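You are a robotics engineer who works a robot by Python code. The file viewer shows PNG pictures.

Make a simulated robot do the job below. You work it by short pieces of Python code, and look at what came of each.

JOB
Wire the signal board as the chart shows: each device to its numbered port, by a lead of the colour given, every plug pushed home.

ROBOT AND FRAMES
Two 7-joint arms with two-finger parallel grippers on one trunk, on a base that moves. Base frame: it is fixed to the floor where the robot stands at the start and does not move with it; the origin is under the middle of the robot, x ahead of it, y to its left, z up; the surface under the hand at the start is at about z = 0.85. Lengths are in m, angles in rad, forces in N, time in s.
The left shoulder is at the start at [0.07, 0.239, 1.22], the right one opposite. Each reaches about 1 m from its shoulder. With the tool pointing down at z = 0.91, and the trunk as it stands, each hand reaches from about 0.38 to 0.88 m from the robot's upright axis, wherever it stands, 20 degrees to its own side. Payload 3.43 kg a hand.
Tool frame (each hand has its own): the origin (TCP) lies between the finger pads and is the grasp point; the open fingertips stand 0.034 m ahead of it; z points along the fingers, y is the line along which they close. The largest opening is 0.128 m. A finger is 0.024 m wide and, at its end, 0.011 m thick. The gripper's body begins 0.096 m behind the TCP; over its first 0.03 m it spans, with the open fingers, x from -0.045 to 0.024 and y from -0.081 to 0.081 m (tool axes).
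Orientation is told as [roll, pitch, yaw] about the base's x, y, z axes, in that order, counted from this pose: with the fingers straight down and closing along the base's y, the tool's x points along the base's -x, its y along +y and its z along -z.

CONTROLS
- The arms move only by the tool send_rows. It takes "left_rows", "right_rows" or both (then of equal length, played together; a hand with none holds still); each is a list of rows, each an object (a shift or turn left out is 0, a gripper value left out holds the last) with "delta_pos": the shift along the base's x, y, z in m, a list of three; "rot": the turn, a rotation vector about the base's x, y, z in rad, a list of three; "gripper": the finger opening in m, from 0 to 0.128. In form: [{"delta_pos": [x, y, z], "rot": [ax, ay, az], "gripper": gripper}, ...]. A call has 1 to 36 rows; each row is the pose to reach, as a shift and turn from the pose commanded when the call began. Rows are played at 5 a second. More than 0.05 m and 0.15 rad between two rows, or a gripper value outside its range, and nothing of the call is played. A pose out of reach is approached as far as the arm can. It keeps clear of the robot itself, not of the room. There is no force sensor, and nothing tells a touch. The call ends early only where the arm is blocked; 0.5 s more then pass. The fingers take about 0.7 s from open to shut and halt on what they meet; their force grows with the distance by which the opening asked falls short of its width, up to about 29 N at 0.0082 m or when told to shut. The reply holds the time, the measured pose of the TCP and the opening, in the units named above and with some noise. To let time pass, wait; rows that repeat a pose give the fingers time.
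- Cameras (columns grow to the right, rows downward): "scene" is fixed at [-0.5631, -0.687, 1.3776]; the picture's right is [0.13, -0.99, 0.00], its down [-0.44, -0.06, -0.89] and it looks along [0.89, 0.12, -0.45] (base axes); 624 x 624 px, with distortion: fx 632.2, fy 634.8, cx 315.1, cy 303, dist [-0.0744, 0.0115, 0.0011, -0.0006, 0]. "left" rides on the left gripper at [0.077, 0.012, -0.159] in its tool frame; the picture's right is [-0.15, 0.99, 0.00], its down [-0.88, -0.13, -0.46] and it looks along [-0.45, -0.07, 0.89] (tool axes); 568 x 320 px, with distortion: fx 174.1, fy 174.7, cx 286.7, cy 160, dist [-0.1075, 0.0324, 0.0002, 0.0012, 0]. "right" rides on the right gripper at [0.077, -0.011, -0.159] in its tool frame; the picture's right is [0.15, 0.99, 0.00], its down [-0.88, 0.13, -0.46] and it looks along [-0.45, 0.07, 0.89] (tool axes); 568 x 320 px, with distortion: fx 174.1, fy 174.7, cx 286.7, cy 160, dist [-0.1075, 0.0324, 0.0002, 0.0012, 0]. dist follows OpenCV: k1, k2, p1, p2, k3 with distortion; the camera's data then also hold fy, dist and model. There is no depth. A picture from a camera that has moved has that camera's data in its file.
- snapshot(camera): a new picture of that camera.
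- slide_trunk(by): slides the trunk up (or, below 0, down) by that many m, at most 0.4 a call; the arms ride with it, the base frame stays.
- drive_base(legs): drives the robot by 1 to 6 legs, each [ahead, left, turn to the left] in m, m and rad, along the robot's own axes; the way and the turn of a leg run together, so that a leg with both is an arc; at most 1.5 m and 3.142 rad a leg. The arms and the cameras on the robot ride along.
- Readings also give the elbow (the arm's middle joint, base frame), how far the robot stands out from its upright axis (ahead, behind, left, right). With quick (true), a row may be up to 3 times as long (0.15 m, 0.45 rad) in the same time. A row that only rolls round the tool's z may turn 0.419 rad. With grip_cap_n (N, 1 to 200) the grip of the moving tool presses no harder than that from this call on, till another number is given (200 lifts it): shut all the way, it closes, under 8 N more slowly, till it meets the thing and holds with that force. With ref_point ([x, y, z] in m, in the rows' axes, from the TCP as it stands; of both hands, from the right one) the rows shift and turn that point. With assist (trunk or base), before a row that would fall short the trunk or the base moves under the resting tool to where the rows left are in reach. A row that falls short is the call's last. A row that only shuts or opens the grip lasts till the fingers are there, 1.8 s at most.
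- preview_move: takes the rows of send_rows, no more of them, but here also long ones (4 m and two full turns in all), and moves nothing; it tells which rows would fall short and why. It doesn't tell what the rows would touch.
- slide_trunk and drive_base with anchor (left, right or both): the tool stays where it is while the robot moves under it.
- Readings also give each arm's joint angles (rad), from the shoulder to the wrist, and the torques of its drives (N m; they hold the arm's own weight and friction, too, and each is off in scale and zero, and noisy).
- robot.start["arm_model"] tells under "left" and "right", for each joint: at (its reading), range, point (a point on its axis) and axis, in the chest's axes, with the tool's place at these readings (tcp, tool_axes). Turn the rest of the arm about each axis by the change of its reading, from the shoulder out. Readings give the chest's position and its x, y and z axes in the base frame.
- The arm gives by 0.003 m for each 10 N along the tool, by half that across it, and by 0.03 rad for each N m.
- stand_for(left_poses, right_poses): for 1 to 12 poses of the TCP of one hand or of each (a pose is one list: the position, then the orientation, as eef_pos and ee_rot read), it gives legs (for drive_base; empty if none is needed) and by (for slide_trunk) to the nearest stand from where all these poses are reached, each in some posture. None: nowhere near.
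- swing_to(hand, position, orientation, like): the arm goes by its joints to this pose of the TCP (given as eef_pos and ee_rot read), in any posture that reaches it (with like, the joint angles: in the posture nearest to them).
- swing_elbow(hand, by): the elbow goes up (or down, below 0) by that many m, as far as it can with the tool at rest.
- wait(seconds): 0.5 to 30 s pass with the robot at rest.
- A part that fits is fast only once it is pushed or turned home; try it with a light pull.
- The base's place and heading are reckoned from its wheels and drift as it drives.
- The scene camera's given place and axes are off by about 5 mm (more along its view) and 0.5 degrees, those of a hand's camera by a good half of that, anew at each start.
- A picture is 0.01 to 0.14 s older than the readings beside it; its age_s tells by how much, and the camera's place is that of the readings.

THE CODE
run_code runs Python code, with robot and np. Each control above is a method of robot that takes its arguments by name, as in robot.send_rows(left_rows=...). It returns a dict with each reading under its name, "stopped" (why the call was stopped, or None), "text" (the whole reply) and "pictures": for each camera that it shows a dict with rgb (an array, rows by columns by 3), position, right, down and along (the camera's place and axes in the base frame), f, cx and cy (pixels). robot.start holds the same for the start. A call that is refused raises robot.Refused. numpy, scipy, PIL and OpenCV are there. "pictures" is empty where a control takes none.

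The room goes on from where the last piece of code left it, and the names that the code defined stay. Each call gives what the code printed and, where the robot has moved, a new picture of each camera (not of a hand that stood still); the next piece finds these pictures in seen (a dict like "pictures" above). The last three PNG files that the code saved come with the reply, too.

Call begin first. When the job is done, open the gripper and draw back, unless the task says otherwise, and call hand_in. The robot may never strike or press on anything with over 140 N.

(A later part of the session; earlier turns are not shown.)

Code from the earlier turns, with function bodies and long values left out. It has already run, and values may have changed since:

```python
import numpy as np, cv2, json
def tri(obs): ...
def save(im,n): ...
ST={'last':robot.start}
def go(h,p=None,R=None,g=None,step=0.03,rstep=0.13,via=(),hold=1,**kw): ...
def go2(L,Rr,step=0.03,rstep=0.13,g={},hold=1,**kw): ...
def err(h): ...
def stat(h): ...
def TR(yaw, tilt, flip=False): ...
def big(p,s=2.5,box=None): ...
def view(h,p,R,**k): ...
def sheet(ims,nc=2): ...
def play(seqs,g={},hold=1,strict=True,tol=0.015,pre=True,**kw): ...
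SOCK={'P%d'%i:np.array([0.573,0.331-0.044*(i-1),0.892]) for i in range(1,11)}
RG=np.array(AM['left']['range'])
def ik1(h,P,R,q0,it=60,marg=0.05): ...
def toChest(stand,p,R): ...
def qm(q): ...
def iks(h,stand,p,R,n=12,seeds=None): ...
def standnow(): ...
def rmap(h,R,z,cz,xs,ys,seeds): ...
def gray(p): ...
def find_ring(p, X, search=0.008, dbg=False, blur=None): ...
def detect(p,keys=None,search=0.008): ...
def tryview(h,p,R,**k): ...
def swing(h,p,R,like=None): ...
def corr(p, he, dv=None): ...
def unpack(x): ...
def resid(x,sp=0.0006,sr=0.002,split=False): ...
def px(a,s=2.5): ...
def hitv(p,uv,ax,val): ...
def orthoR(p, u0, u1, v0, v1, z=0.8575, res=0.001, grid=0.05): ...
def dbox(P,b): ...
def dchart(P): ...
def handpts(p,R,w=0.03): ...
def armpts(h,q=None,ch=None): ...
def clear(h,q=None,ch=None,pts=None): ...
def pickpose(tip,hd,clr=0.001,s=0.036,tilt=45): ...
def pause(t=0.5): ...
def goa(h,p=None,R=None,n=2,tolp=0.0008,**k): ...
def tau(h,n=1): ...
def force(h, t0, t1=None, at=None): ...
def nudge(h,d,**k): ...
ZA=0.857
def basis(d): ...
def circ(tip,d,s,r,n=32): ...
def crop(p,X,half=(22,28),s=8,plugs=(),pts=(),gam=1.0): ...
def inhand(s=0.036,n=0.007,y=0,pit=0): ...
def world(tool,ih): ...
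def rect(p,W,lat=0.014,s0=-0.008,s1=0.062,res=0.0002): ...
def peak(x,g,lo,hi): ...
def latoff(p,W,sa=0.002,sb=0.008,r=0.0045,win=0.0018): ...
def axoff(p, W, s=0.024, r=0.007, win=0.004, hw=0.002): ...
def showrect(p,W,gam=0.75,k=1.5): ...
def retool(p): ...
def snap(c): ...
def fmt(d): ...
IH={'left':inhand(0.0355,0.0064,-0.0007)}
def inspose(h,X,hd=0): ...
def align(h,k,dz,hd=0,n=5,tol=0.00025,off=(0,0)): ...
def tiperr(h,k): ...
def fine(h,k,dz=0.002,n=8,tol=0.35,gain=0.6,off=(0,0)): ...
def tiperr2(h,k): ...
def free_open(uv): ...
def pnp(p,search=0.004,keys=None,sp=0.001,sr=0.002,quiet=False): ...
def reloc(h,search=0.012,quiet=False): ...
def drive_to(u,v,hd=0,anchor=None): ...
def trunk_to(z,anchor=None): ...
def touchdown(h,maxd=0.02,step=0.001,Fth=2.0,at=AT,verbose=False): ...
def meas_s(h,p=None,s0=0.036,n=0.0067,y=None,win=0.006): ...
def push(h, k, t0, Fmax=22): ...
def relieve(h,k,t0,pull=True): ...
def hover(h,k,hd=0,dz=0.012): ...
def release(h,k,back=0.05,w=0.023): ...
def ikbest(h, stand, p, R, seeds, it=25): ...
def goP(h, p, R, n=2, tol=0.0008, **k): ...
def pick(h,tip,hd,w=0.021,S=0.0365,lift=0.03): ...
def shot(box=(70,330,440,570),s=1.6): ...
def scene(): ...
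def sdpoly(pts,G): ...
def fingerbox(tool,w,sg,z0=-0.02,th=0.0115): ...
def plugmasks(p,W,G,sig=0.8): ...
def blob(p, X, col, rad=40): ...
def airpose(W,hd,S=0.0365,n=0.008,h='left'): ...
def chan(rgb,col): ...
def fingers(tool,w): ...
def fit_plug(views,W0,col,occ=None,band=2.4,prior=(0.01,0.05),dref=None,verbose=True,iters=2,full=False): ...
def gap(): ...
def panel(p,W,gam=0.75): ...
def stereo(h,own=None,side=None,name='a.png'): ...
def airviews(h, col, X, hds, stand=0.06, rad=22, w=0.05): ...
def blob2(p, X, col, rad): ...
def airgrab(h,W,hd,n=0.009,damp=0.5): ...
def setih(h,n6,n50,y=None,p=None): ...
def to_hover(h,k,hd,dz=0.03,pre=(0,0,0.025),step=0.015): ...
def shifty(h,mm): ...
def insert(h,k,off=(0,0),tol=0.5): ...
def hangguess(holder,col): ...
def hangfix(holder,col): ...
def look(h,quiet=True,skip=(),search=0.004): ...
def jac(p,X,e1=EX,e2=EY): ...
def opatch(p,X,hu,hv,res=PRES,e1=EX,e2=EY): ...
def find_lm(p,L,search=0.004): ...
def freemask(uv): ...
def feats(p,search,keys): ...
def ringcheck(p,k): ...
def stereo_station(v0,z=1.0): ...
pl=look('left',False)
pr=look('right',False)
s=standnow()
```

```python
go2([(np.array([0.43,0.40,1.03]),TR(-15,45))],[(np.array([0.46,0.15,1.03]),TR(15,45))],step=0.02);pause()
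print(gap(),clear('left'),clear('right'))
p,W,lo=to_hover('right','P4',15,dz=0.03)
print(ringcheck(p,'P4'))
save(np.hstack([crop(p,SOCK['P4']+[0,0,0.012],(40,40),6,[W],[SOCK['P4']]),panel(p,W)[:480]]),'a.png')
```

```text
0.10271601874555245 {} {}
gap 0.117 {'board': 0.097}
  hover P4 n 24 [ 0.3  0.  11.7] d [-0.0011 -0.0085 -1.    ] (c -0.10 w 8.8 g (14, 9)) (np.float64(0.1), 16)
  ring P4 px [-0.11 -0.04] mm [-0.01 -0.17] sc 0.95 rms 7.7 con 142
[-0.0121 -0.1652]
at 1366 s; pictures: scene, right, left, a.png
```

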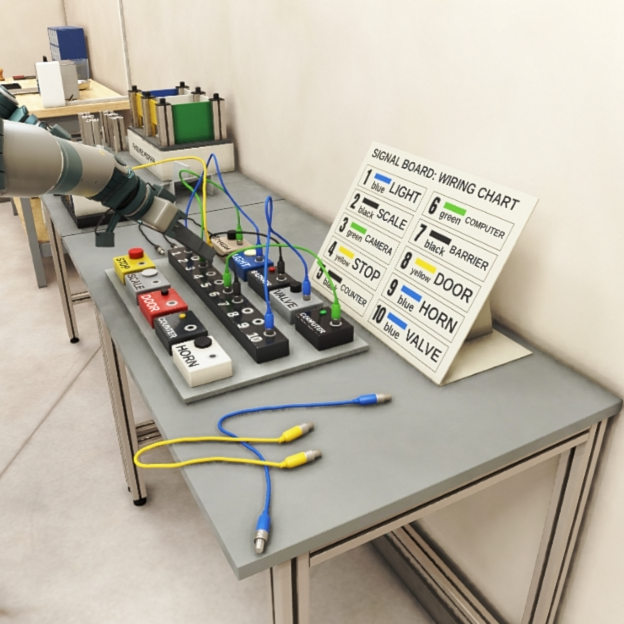

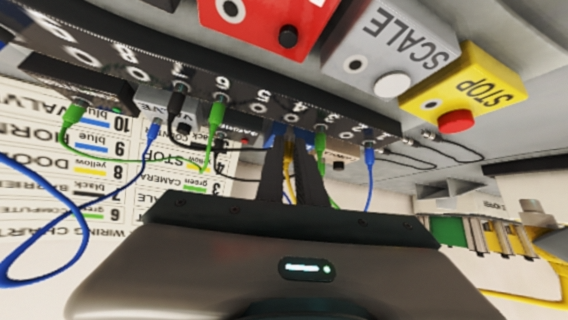

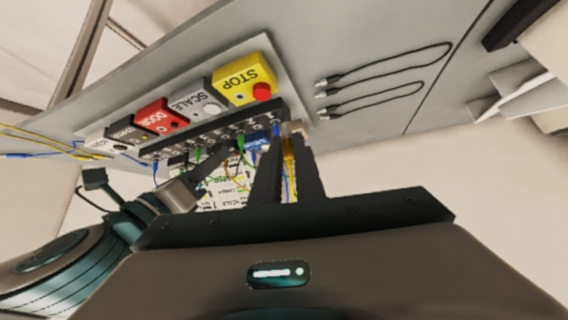

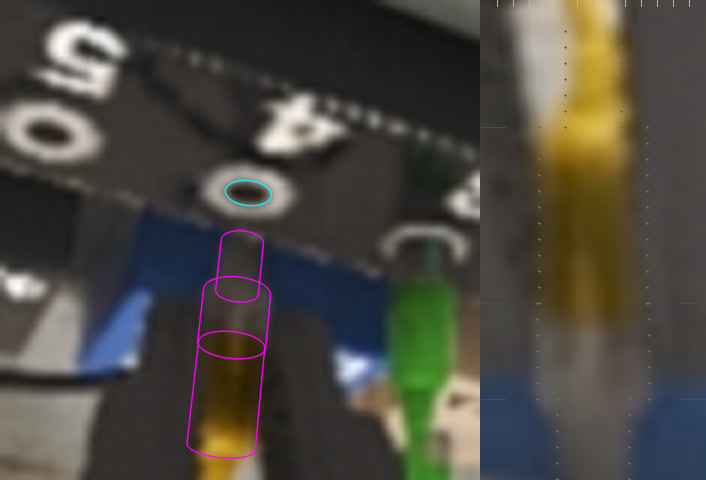

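```python
res=insert('right','P4')
if res=='home':
    p,Wp=release('right','P4',back=0.06)
    save(crop(p,SOCK['P4']+[0,0,0.012],(50,40),6,[Wp]),'a.png')
```

```text
fine [0.31 0.   9.72]
  fine [ 0.59 -0.97  0.03]
  fine [-0.32 -0.3   0.8 ]
  push P4 home -0.8,-0.8,1.2 F1 | -0.8,-0.5,-0.1 F0 | -0.4,-0.3,-1.8 F3 | 0.2,-0.1,-3.6 F0 | 0.2,-0.1,-4.7 F5 | 0.2,-0.1,-6.9 F5 | 0.3,-0.0,-7.9 F9 | 0.3,-0.0,-9.1 F12 | 0.3,0.0,-13.1 F11 | 0.3,-0.0,-13.1 F16 slip 0.08 0.23
  pull [-1.6  0.1  3.8] [  0.18   0.01 -13.05] 0.3
insert P4 home
seated P4 (np.float64(-0.25), 29) 27
at 1392 s; pictures: scene, right, a.png
```

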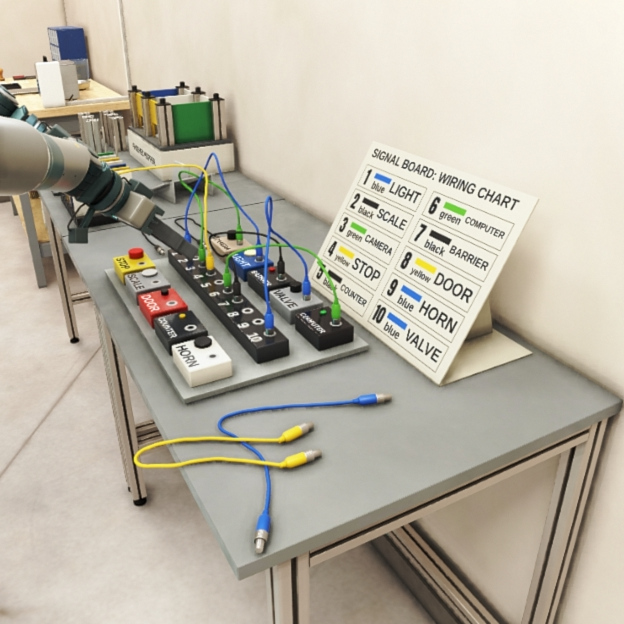

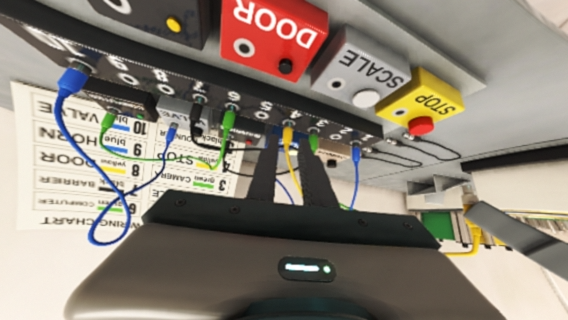

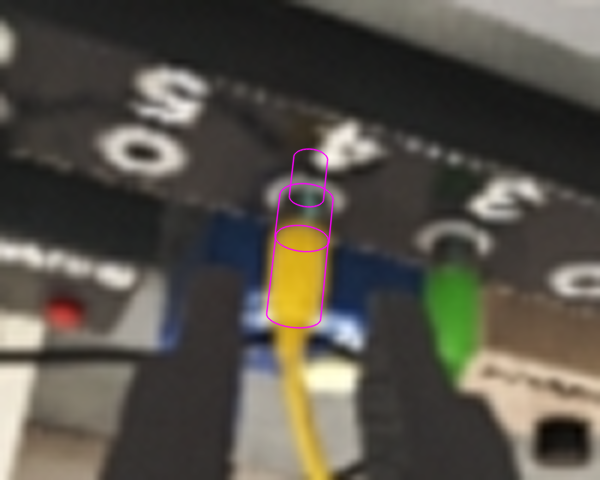

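```python
go('right',[0.40,0.0,1.06],TR(35,40),via=[(np.array([0.43,0.14,1.05]),TR(15,45))],step=0.025);pause()
go('left',[0.42,0.33,1.02],TR(15,45),step=0.02);pause()
print(gap(),clear('left'),clear('right'))
p,W,lo=to_hover('left','STOP',15,dz=0.03)
print(ringcheck(p,'STOP'))
save(np.hstack([crop(p,SOCK['STOP']+[0,0,0.012],(40,40),6,[W],[SOCK['STOP']]),panel(p,W)[:480]]),'a.png')
save(stereo('left'),'b.png')
```

```text
0.17393447577184715 {} {}
gap 0.148 {}
  hover STOP n 12 [ 0.1  1.  11.4] d [ 0.001   0.0035 -1.    ] (c -0.15 w 9.6 g (75, 54)) (np.float64(0.12), 13)
  ring STOP px [0.02 0.06] mm [0.13 0.05] sc 0.98 rms 5.4 con 146
[0.1281 0.0491]
pnp left 13 med 0.50 dv [-0.1  0.1 -1.6 -0.8  0.1  0.2]
pnp right 20 med 0.39 dv [ 0.3  0.4 -2.7 -1.9  0.2  0.3]
  left in left pin (c -0.14 w 9.6 g (76, 54)) boot (c 1.44 w 12.2 g (42, 39)) ax (np.float64(0.19), 13) a(tool y,n) [ 1.   -0.06]
  left in right pin (c 0.34 w 10.2 g (19, 43)) boot (c 0.09 w 5.0 g (26, 19)) ax (np.float64(-0.27), 5) a(tool y,n) [0.66 0.75]
at 1402 s; pictures: scene, right, left, a.png, b.png
```

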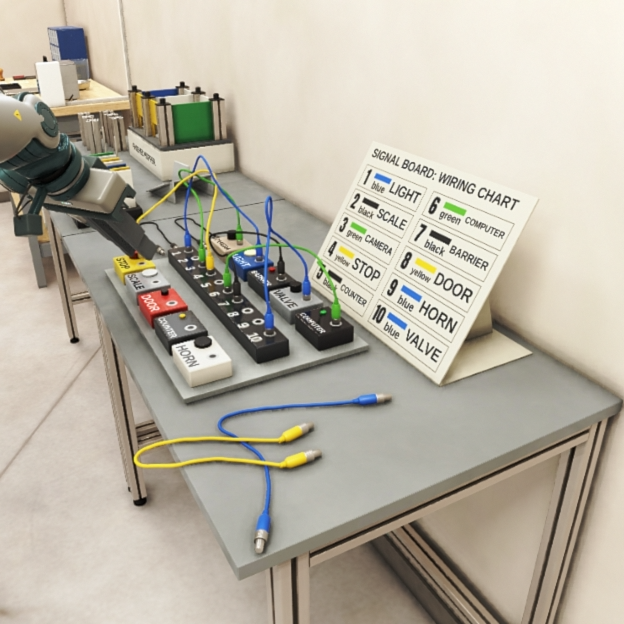

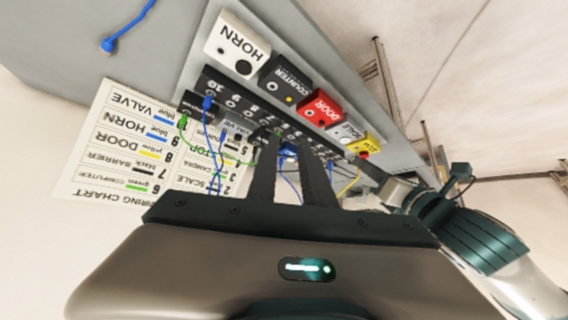

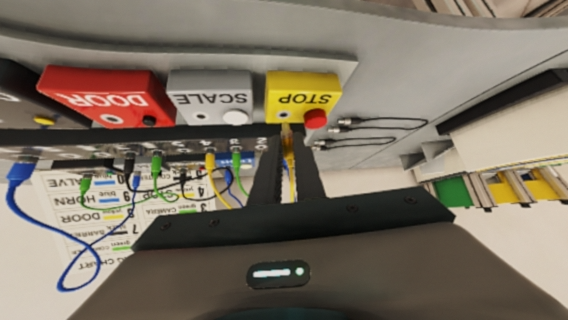

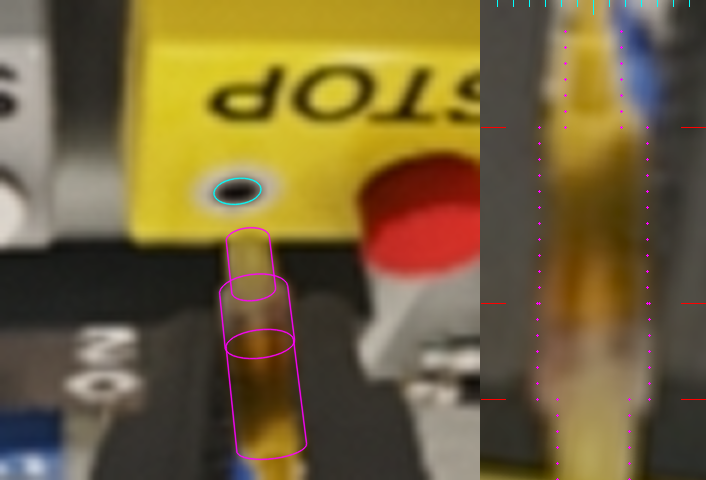

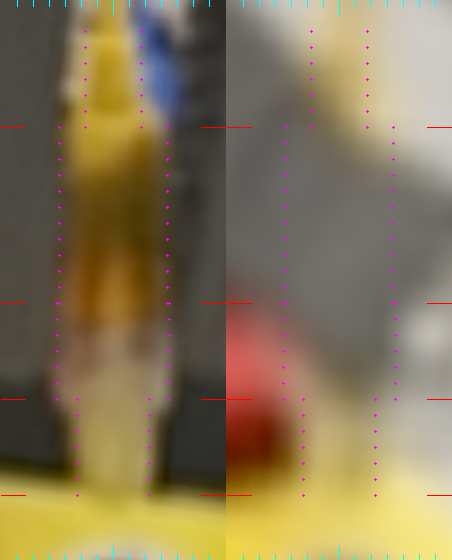

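```python
res=insert('left','STOP')
a=snap('left')
if res=='home':
    p,Wp=release('left','STOP',back=0.06,w=0.019)
    save(np.hstack([crop(a,SOCK['STOP']+[0,0,0.012],(45,40),5,[Wp]),crop(p,SOCK['STOP']+[0,0,0.012],(45,40),5,[Wp])]),'a.png')
```

```text
fine [0.13 1.04 9.42]
  fine [-1.02  0.03 -0.19]
  fine [-1.05  0.16 -0.18]
  fine [ 0.62 -0.01  0.83]
  fine [0.61 0.06 0.79]
  fine [ 0.02  0.07 -0.45]
  push STOP home 0.1,0.2,-0.3 F-0 | -0.2,-0.3,-1.6 F-1 | -0.1,-0.1,-2.4 F0 | 0.1,-0.1,-4.0 F2 | 0.1,-0.1,-6.2 F3 | 0.0,-0.0,-7.0 F4 | 0.1,-0.0,-8.4 F8 | 0.1,-0.0,-11.4 F10 | 0.1,-0.0,-13.0 F10 | 0.1,-0.1,-13.0 F15 | 0.2,-0.1,-13.1 F21 slip -0.03 1.9
  pull [-4.3  0.1  4.8] [  0.08  -0.05 -13.08] 1.47
insert STOP home
seated STOP (np.float64(0.87), 13) 17
at 1432 s; pictures: scene, left, a.png
```

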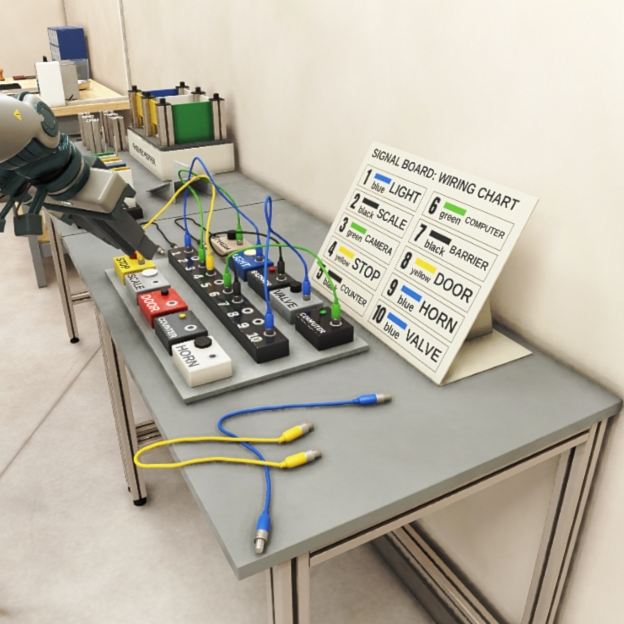

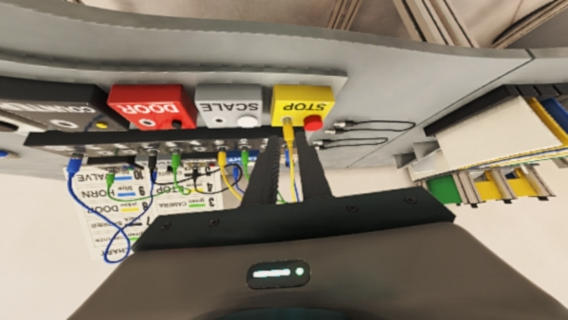

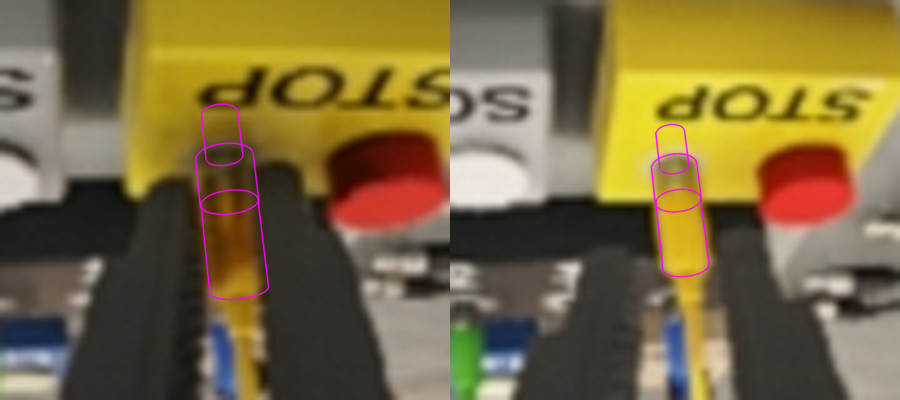

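```python
go2([(np.array([0.33,0.30,1.06]),TR(10,35)),(np.array([0.24,0.44,1.18]),TR(-20,15))],[(np.array([0.33,0.0,1.12]),TR(35,25)),(np.array([0.24,0.02,1.18]),TR(30,0))],step=0.025);pause()
print(gap(),clear('left'),clear('right'))
trunk_to(1.36)
drive_to(-0.287,-0.08); drive_to(-0.14,-0.08)
stat('left');stat('right')
print(gap(),clear('left'),clear('right'))
reloc('left',0.014);reloc('left',0.005)
save(big(snap('left'),2),'a.png')
```

```text
0.23639636135464617 {} {}
stand [-0.2881 -0.0759  0.1068  1.3616]  
stand [-0.1392 -0.0762  0.1641  1.3612]  
left p [0.3873 0.1273 1.2712] z [ 0.2427 -0.0875 -0.9661] x [-0.9088  0.3278 -0.258 ] w 0.0192 err [0. 0. 0.] [0. 0. 0.] q [1.939, 0.859, -1.611, 2.183, -1.457, 1.482, -2.159] elb [0.2125 0.4674 1.4679]
right p [ 0.3885 -0.2941  1.2697] z [ 0.0009  0.0005 -1.    ] x [-0.8654 -0.5011 -0.001 ] w 0.0235 err [0. 0. 0.] [0. 0. 0.] q [2.192, 0.752, -1.99, 2.007, 1.983, -1.415, 0.609] elb [ 0.2152 -0.5854  1.5475]
0.23737211053320822 {} {}
pnp left 14 med 0.28 dv [-0.1 -0.2 -2.5  4.8 -2.8  0.3]
pnp left 13 med 0.24 dv [-0.3 -0.2 -0.  -0.   0.1  0.3]
at 1445 s; pictures: scene, right, left, a.png
```

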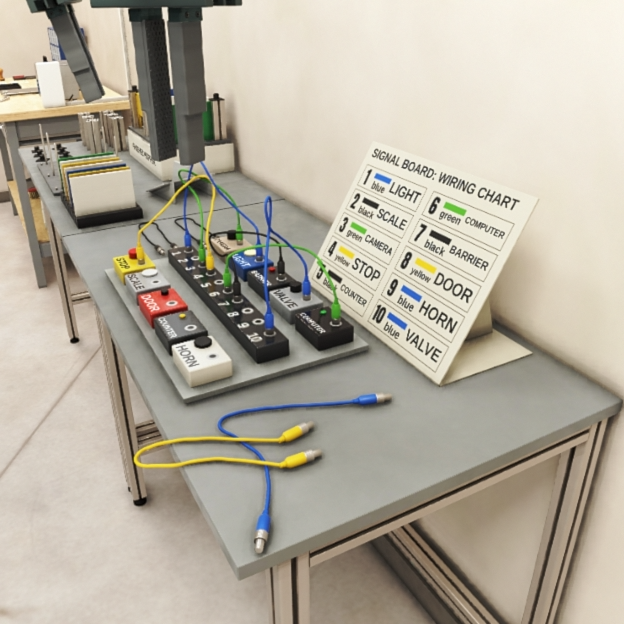

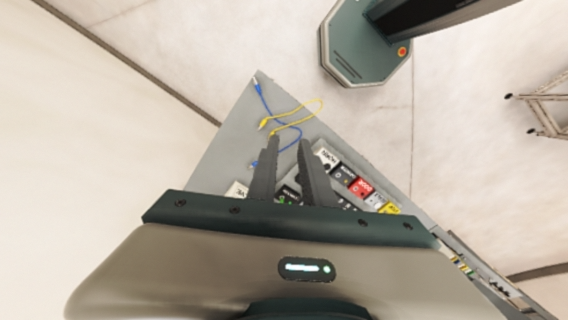

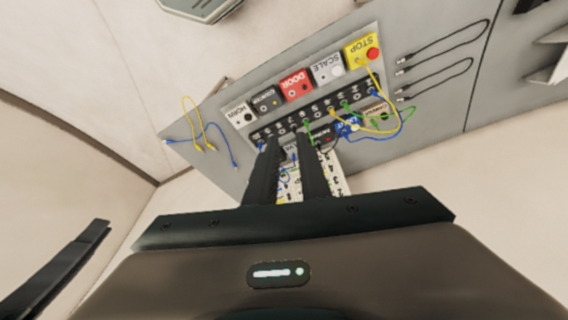

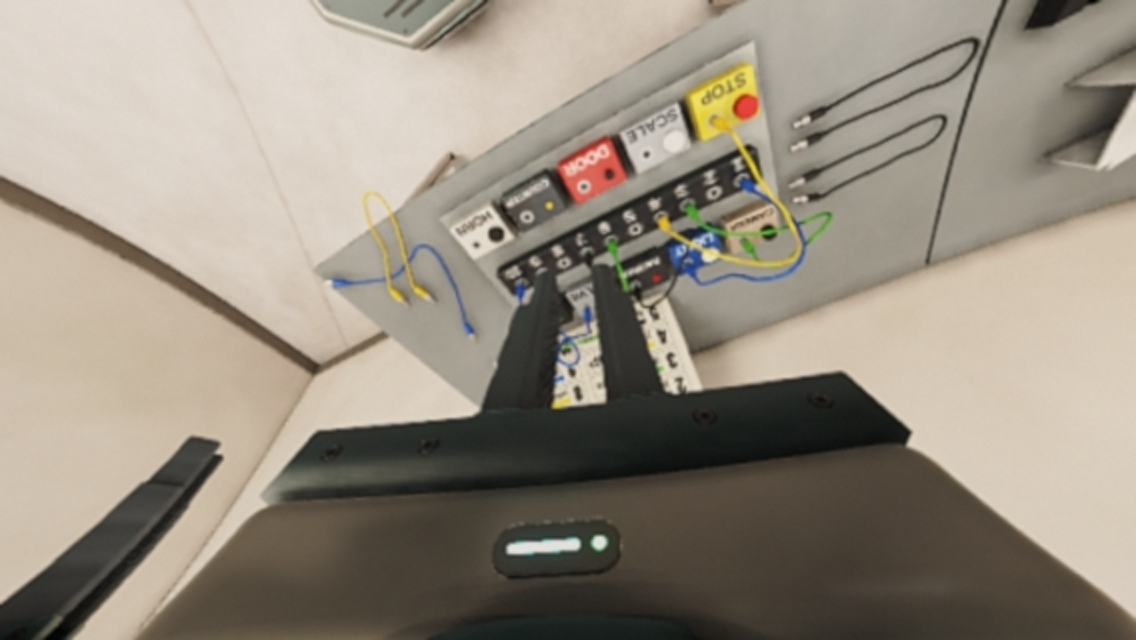

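```python
go('right',[0.45,-0.28,1.08],TR(0,35,True),g=0.022,via=[(np.array([0.42,-0.29,1.2]),TR(100,0))]);pause()
go('right',[0.46,-0.275,0.95],TR(0,45,True),step=0.02);pause()
stat('right');print(gap(),clear('right'))
p=look('right',False)
save(orthoR(p,0.36,0.72,-0.42,-0.12,res=0.0004),'a.png');save(big(p,2),'b.png')
```

```text
right p [ 0.46   -0.2769  0.9507] z [ 0.7033 -0.0039 -0.7109] x [ 0.7109 -0.0009  0.7033] w 0.0218 err [-0.  -1.9  0.7] [-0.002  0.005 -0.003] q [1.456, 0.679, -2.19, 2.161, 0.234, -1.276, -1.155] elb [ 0.2852 -0.5671  1.2943]
0.3526935992978023 {}
pnp right 20 med 0.55 dv [-0.5 -0.1  1.7 -0.9 -1.5  0.1]
at 1453 s; pictures: scene, right, a.png, b.png
```

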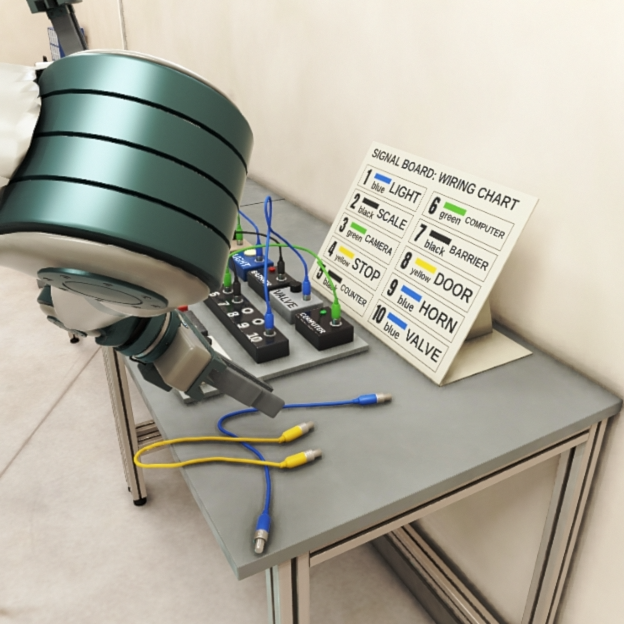

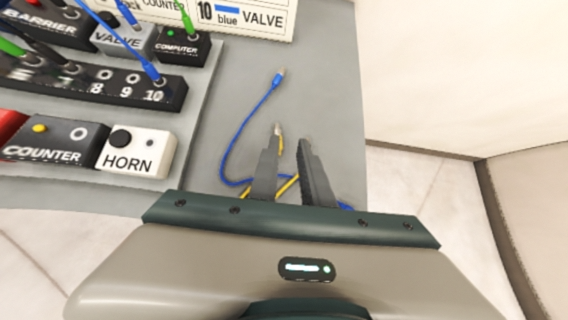

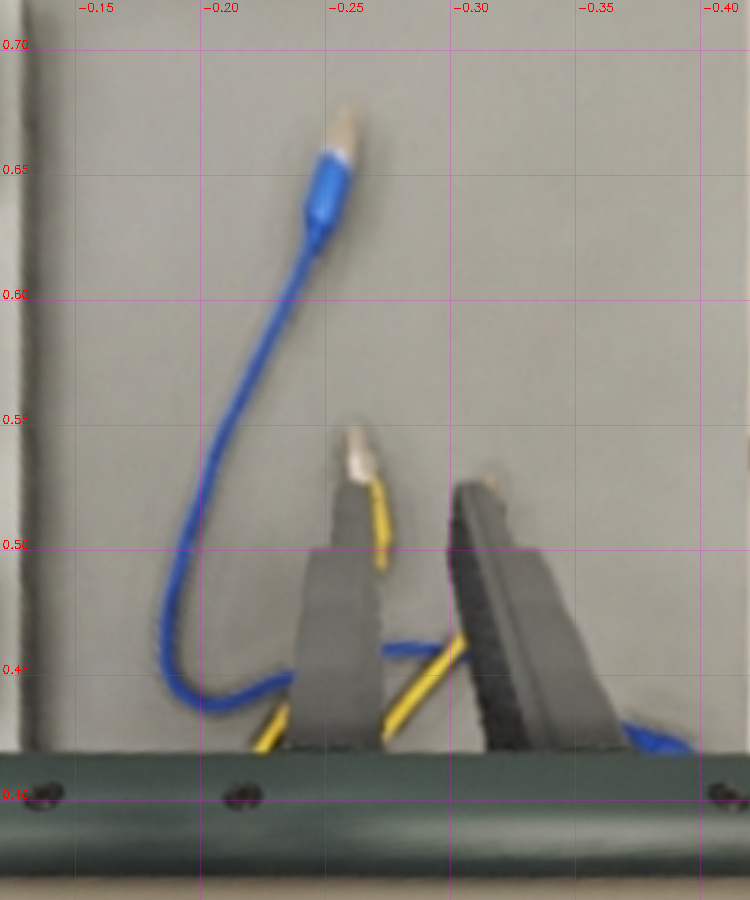

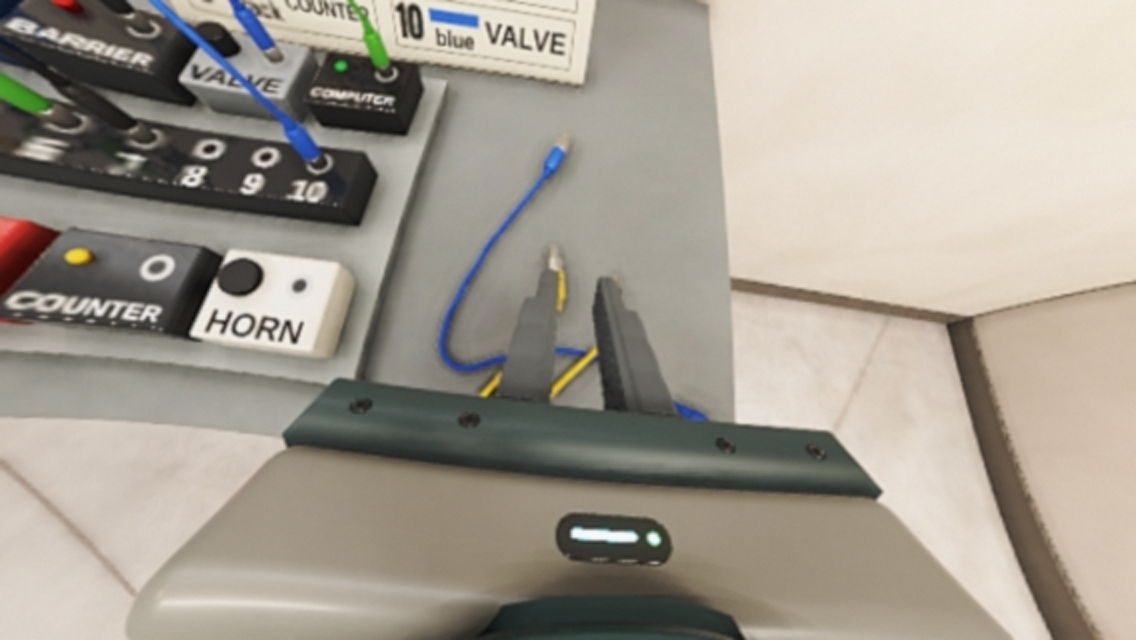

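```python
go('right',[0.43,-0.285,0.925],TR(10,45,True),step=0.02);pause()
p=look('right',False)
save(orthoR(p,0.44,0.60,-0.35,-0.21,res=0.0002,grid=0.01),'a.png')
sc=scene();save(orthoR(sc,0.32,0.72,-0.44,-0.12,res=0.0005),'b.png')
```

```text
pnp right 13 med 0.63 dv [-1.   0.5  1.9 -1.4 -1.7 -0.4]
at 1455 s; pictures: scene, right, a.png, b.png
```

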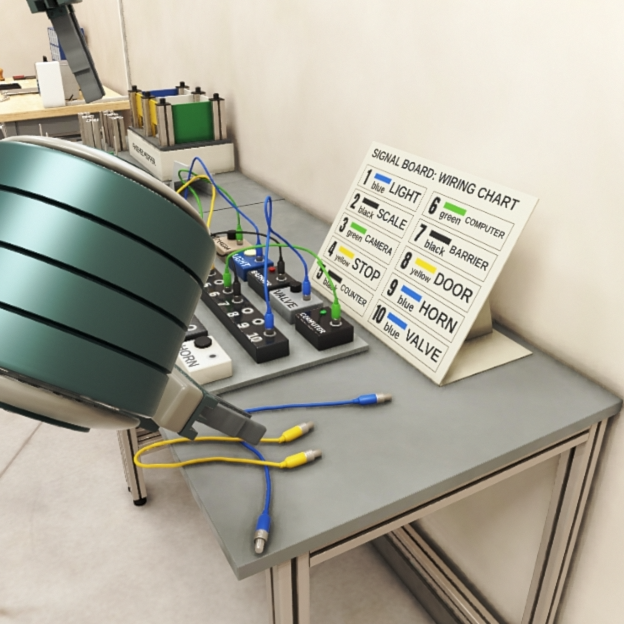

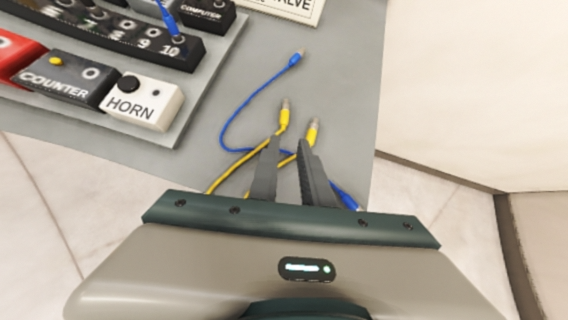

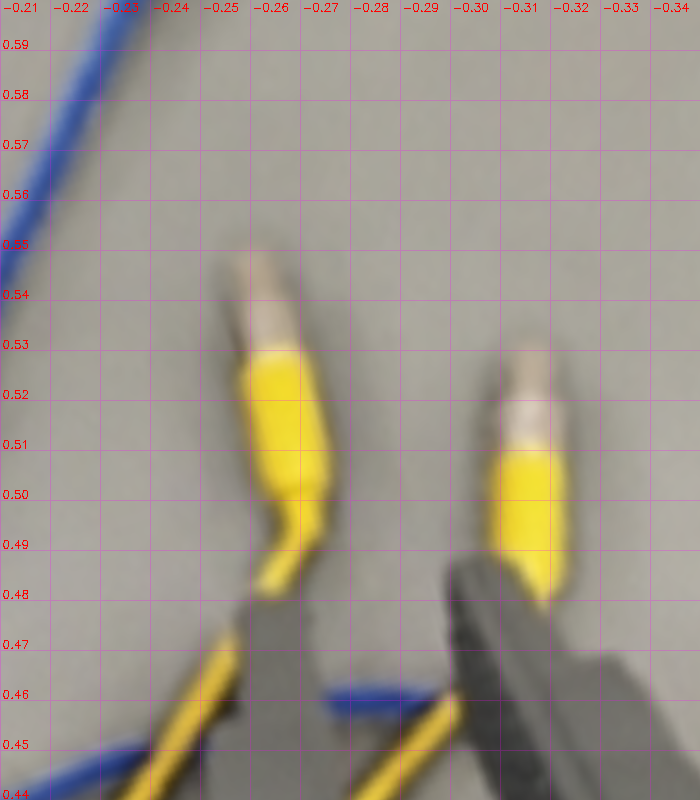

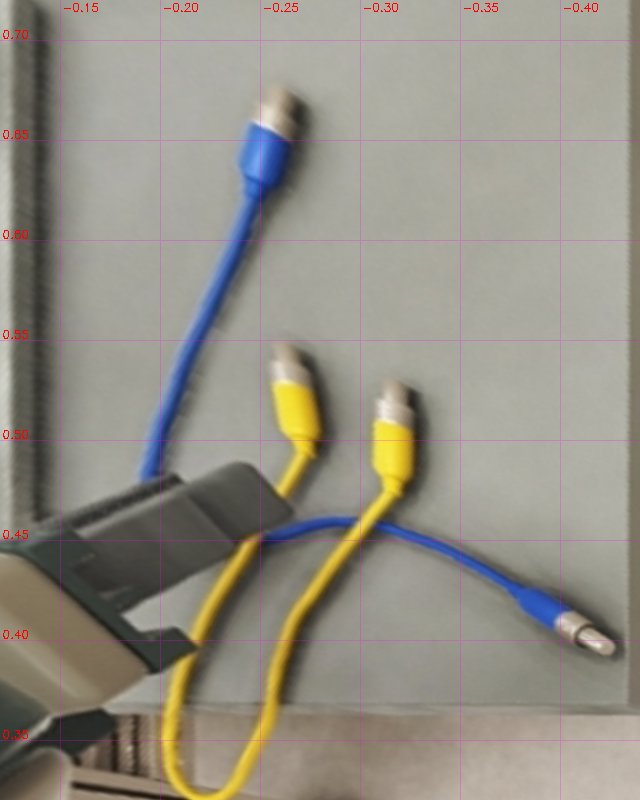

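```python
tip=(0.5497,-0.2608);hd=10.5
p_,R_=pickpose(tip,hd,clr=0.03,s=0.0365);goP('right',p_,R_,g=0.022,step=0.015)
p=look('right',False)
W=(np.array([tip[0],tip[1],ZA]),np.array([np.cos(np.radians(hd)),np.sin(np.radians(hd)),0]))
print(fmt(latoff(p,W)),axoff(p,W))
save(np.hstack([crop(p,W[0]-0.03*W[1],(40,40),6,[W]),panel(p,W)[:480]]),'a.png')
```

```text
pnp right 16 med 0.36 dv [ 0.2  2.7  1.1 -1.4 -0.4  0.5]
(c -0.25 w 8.8 g (29, 29)) (np.float64(1.12), 32)
at 1458 s; pictures: scene, right, a.png
```

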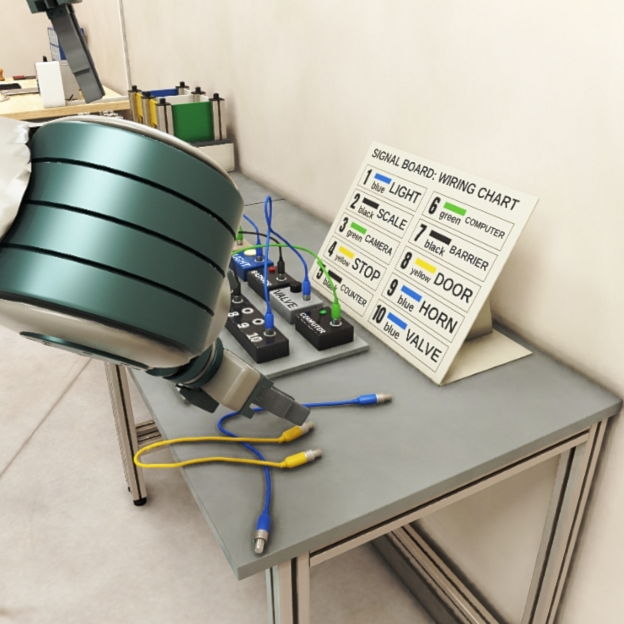

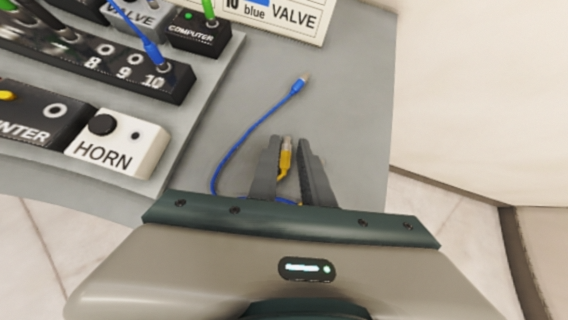

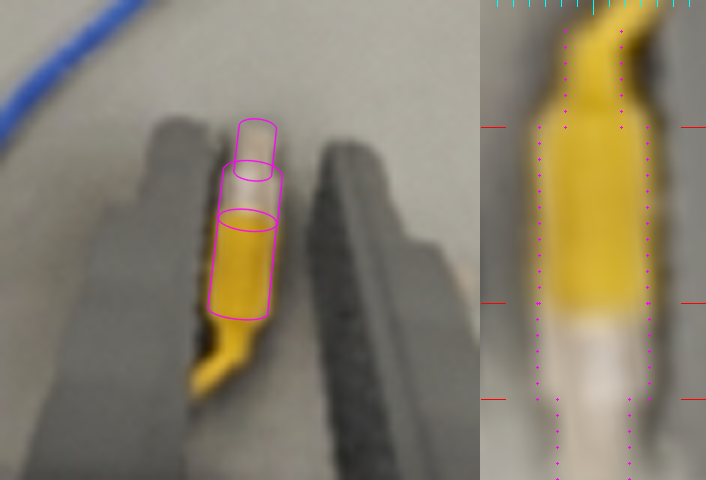

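```python
b,c=pick('right',tip,hd,w=0.022)
W=world(c['tool'],IH['right'])
save(np.hstack([crop(c,W[0]-0.03*W[1],(40,40),6,[W]),panel(c,W)[:480]]),'a.png')
```

```text
before: z 0.8534 s 0.0352 g 37 [ 0.1 -0.  -0.2]
  adjusted s 0.0375 g 39
  touch z 0.8494 [ 0.7  0.9 -2.2]
  picked width 0.0124 0.0124 s [ 0.0374 44.    ] [ 0.0373 44.    ]
at 1474 s; pictures: scene, right, a.png
```

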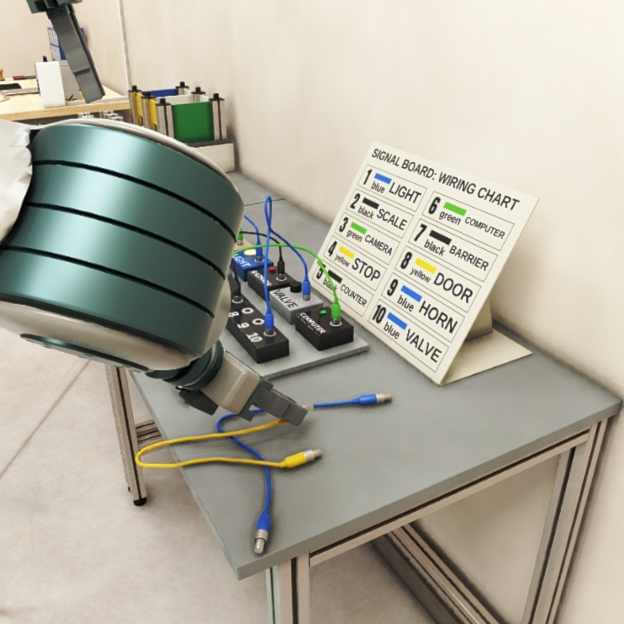

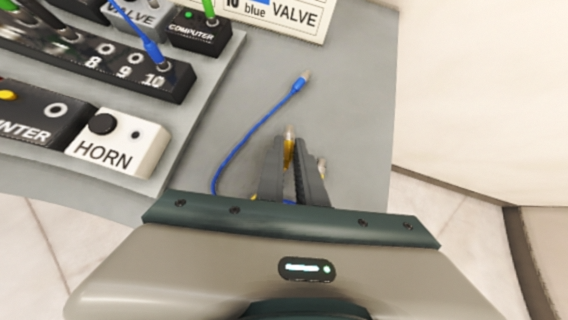

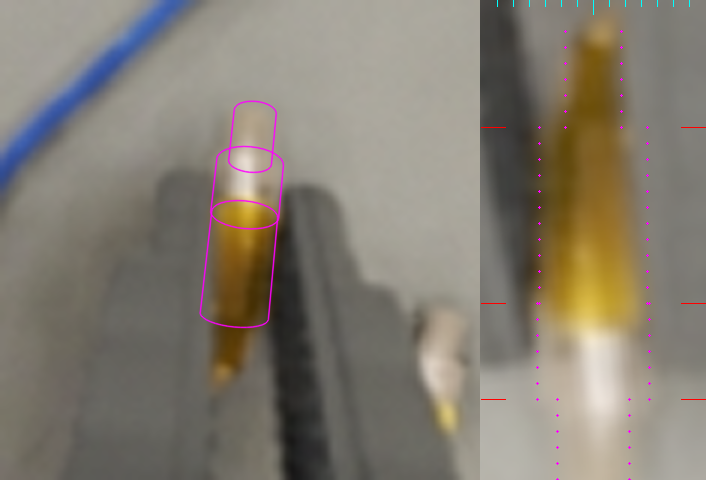

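```python
ims=[]
go('right',[0.53,-0.29,1.05],TR(5,40,True),step=0.02);shot()
go('right',[0.55,-0.31,1.20],TR(0,25,True),step=0.02);shot()
save(sheet(ims),'a.png');stat('right')
```

```text
right p [ 0.5505 -0.3116  1.1995] z [ 0.4232  0.0015 -0.906 ] x [ 0.906  -0.0011  0.4232] w 0.0124 err [ 0.5 -1.6 -0.5] [ 0.002 -0.001 -0.   ] q [2.039, 0.714, -2.072, 1.873, 1.438, -1.105, -1.953] elb [ 0.251  -0.5741  1.496 ]
at 1480 s; pictures: scene, right, a.png
```

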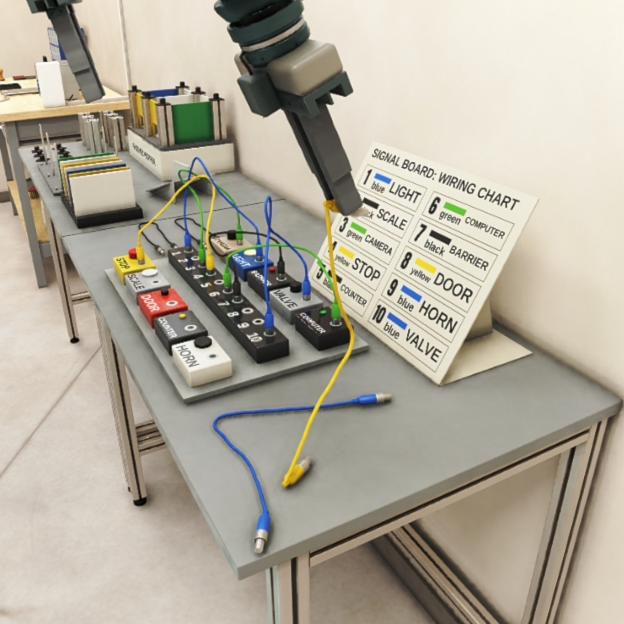

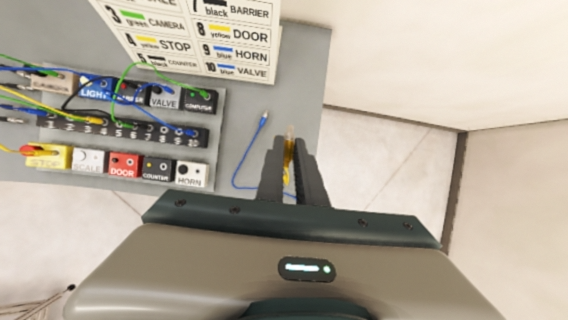

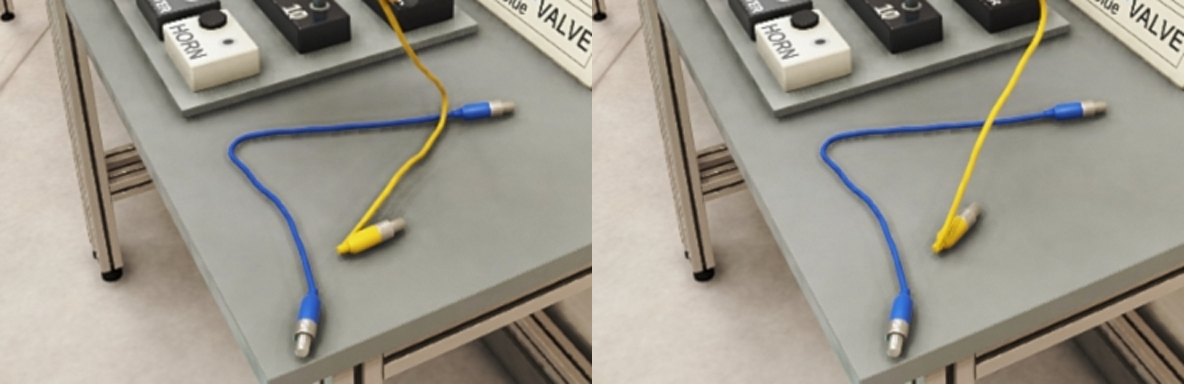

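```python
ims=[]
go('right',[0.52,-0.31,1.32],TR(0,10,True),step=0.015);shot()
go('right',[0.50,-0.30,1.40],TR(0,0,True),step=0.015);shot()
go('right',[0.50,-0.30,1.40],TR(0,15),via=[(np.array([0.50,-0.30,1.40]),TR(-90,0,True))],rstep=0.1);shot()
save(sheet(ims),'a.png');stat('right')
```

```text
right p [ 0.5009 -0.3009  1.3999] z [ 0.26    0.0051 -0.9656] x [-0.9656 -0.0003 -0.26  ] w 0.0124 err [ 0.9 -0.9 -0.1] [ 0.005 -0.001  0.002] q [2.456, 0.592, -2.173, 1.665, 2.066, -1.326, 0.86] elb [ 0.1866 -0.5369  1.6298]
at 1495 s; pictures: scene, right, a.png
```

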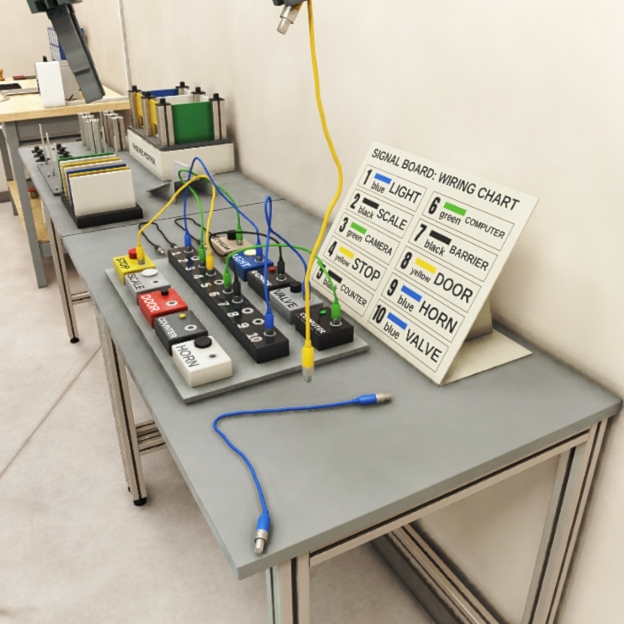

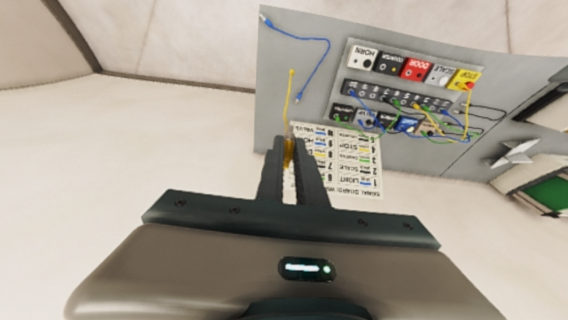

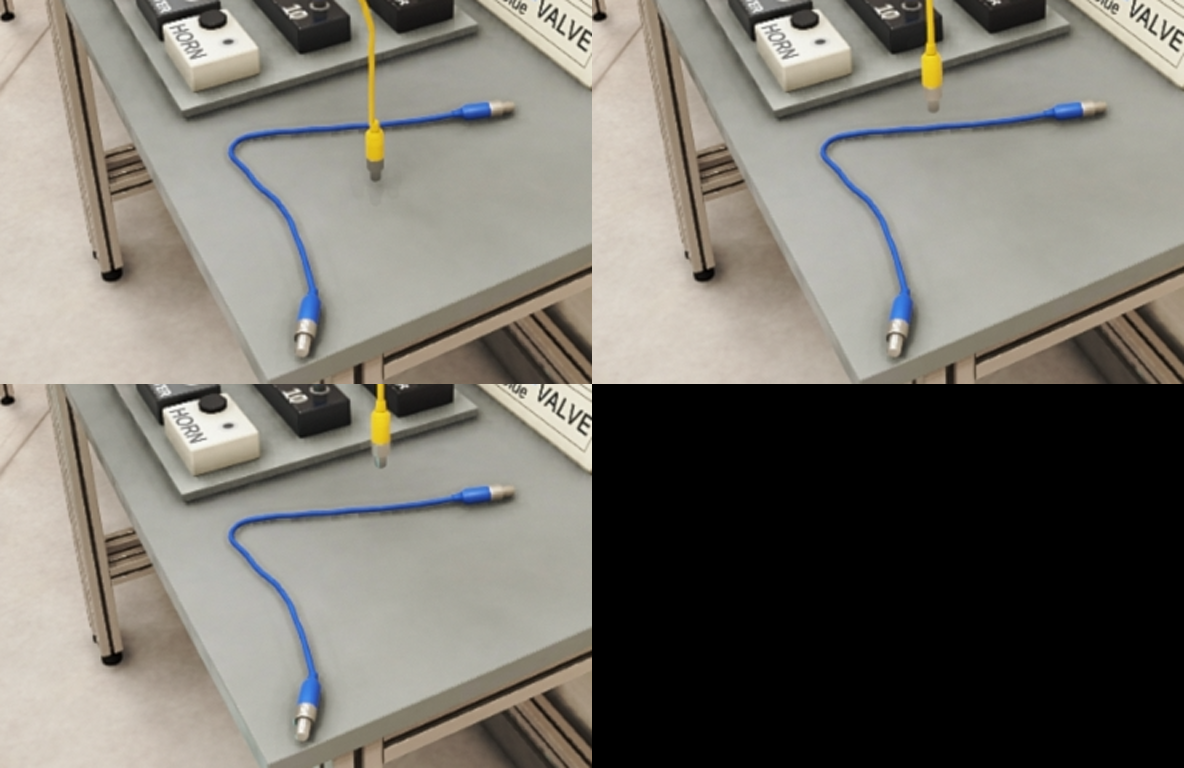

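```python
drive_to(-0.12,-0.25,anchor='right')
go('left',[0.38,-0.12,1.14],TR(-40,30),g=0.05);pause(3)
reloc('left',0.014);reloc('left',0.005)
X=hangfix('right','yellow');print(X,gap(),clear('left'),clear('right'))
p=look('left');save(np.hstack([crop(p,X,(40,40),6,pts=[X]),crop(snap('right'),X,(40,40),6,pts=[X])]),'a.png')
```

```text
stand [-0.1195 -0.2463  0.078   1.353 ]  
pnp left 22 med 0.39 dv [-1.5 -0.2 -0.2 -0.8 -3.7 -0.8]
pnp left 21 med 0.39 dv [-1.4 -0.2  0.   0.1 -0.  -0.8]
[ 0.6055 -0.305   1.0243] 0.21066146207948616 {} {}
at 1505 s; pictures: scene, right, left, a.png
```

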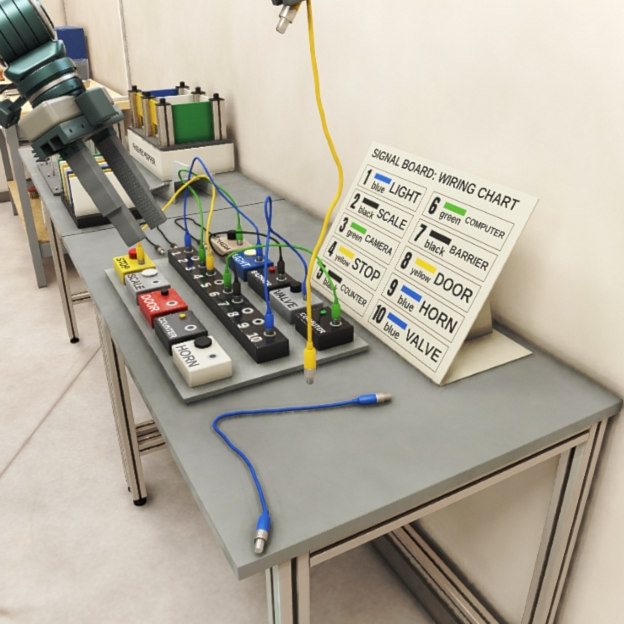

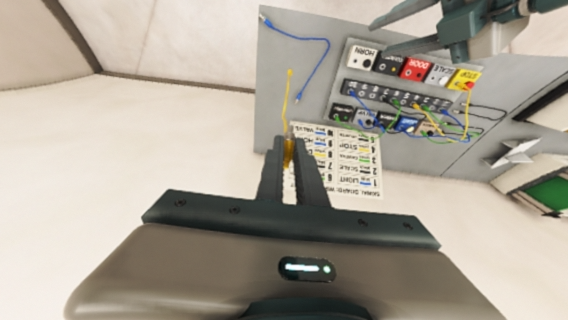

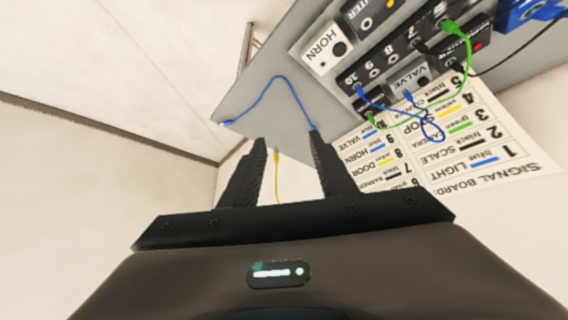

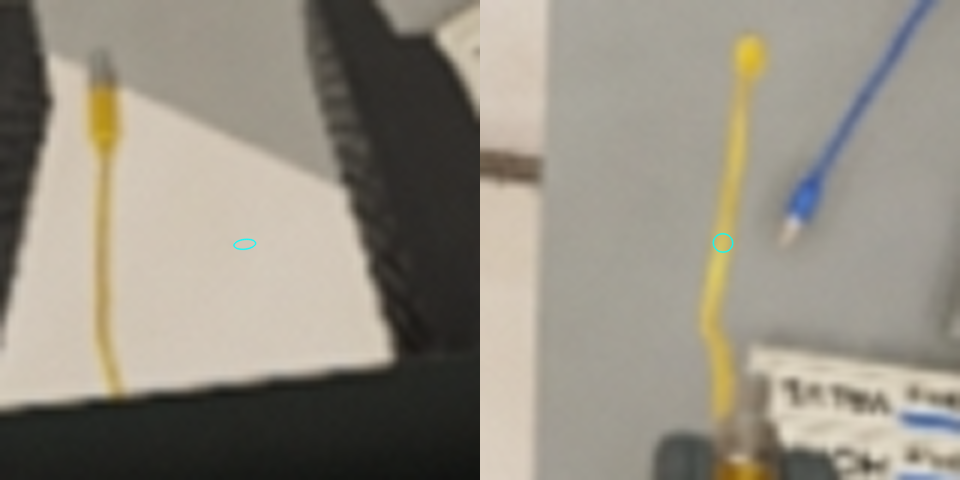

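```python
pL=look('left');pR=look('right');sc=scene()
X,e=tri([(pL,np.array([276.5,157.])),(pR,np.array([290,73.])),(sc,np.array([309.5,358.]))]);print(X,e)
Wh,vs=airviews('left','yellow',X,(-50,-20,15));print(Wh,gap())
save(np.hstack([crop(v,Wh[0]-0.03*Wh[1],(25,32),7,[Wh]) for v in vs]),'a.png')
```

```text
[ 0.524  -0.3023  0.9875] [[0.2, -0.1], [-0.0, -0.4], [0.6, -0.4]]
  tri [ 0.5199 -0.3021  0.989 ] [[0.1, 0.5], [-0.0, -0.5]] 15
  tri [ 0.5222 -0.3041  0.9878] [[0.5, 0.4], [-0.7, -0.4], [0.4, -0.0]] 0
  fit tip [ 0.5231 -0.3041  0.9528] d [ 0.0066 -0.007  -1.    ] rms 7.3
(array([ 0.5231, -0.3041,  0.9528]), array([ 0.0066, -0.007 , -1.    ])) 0.224912464155601
at 1516 s; pictures: scene, left, a.png
```

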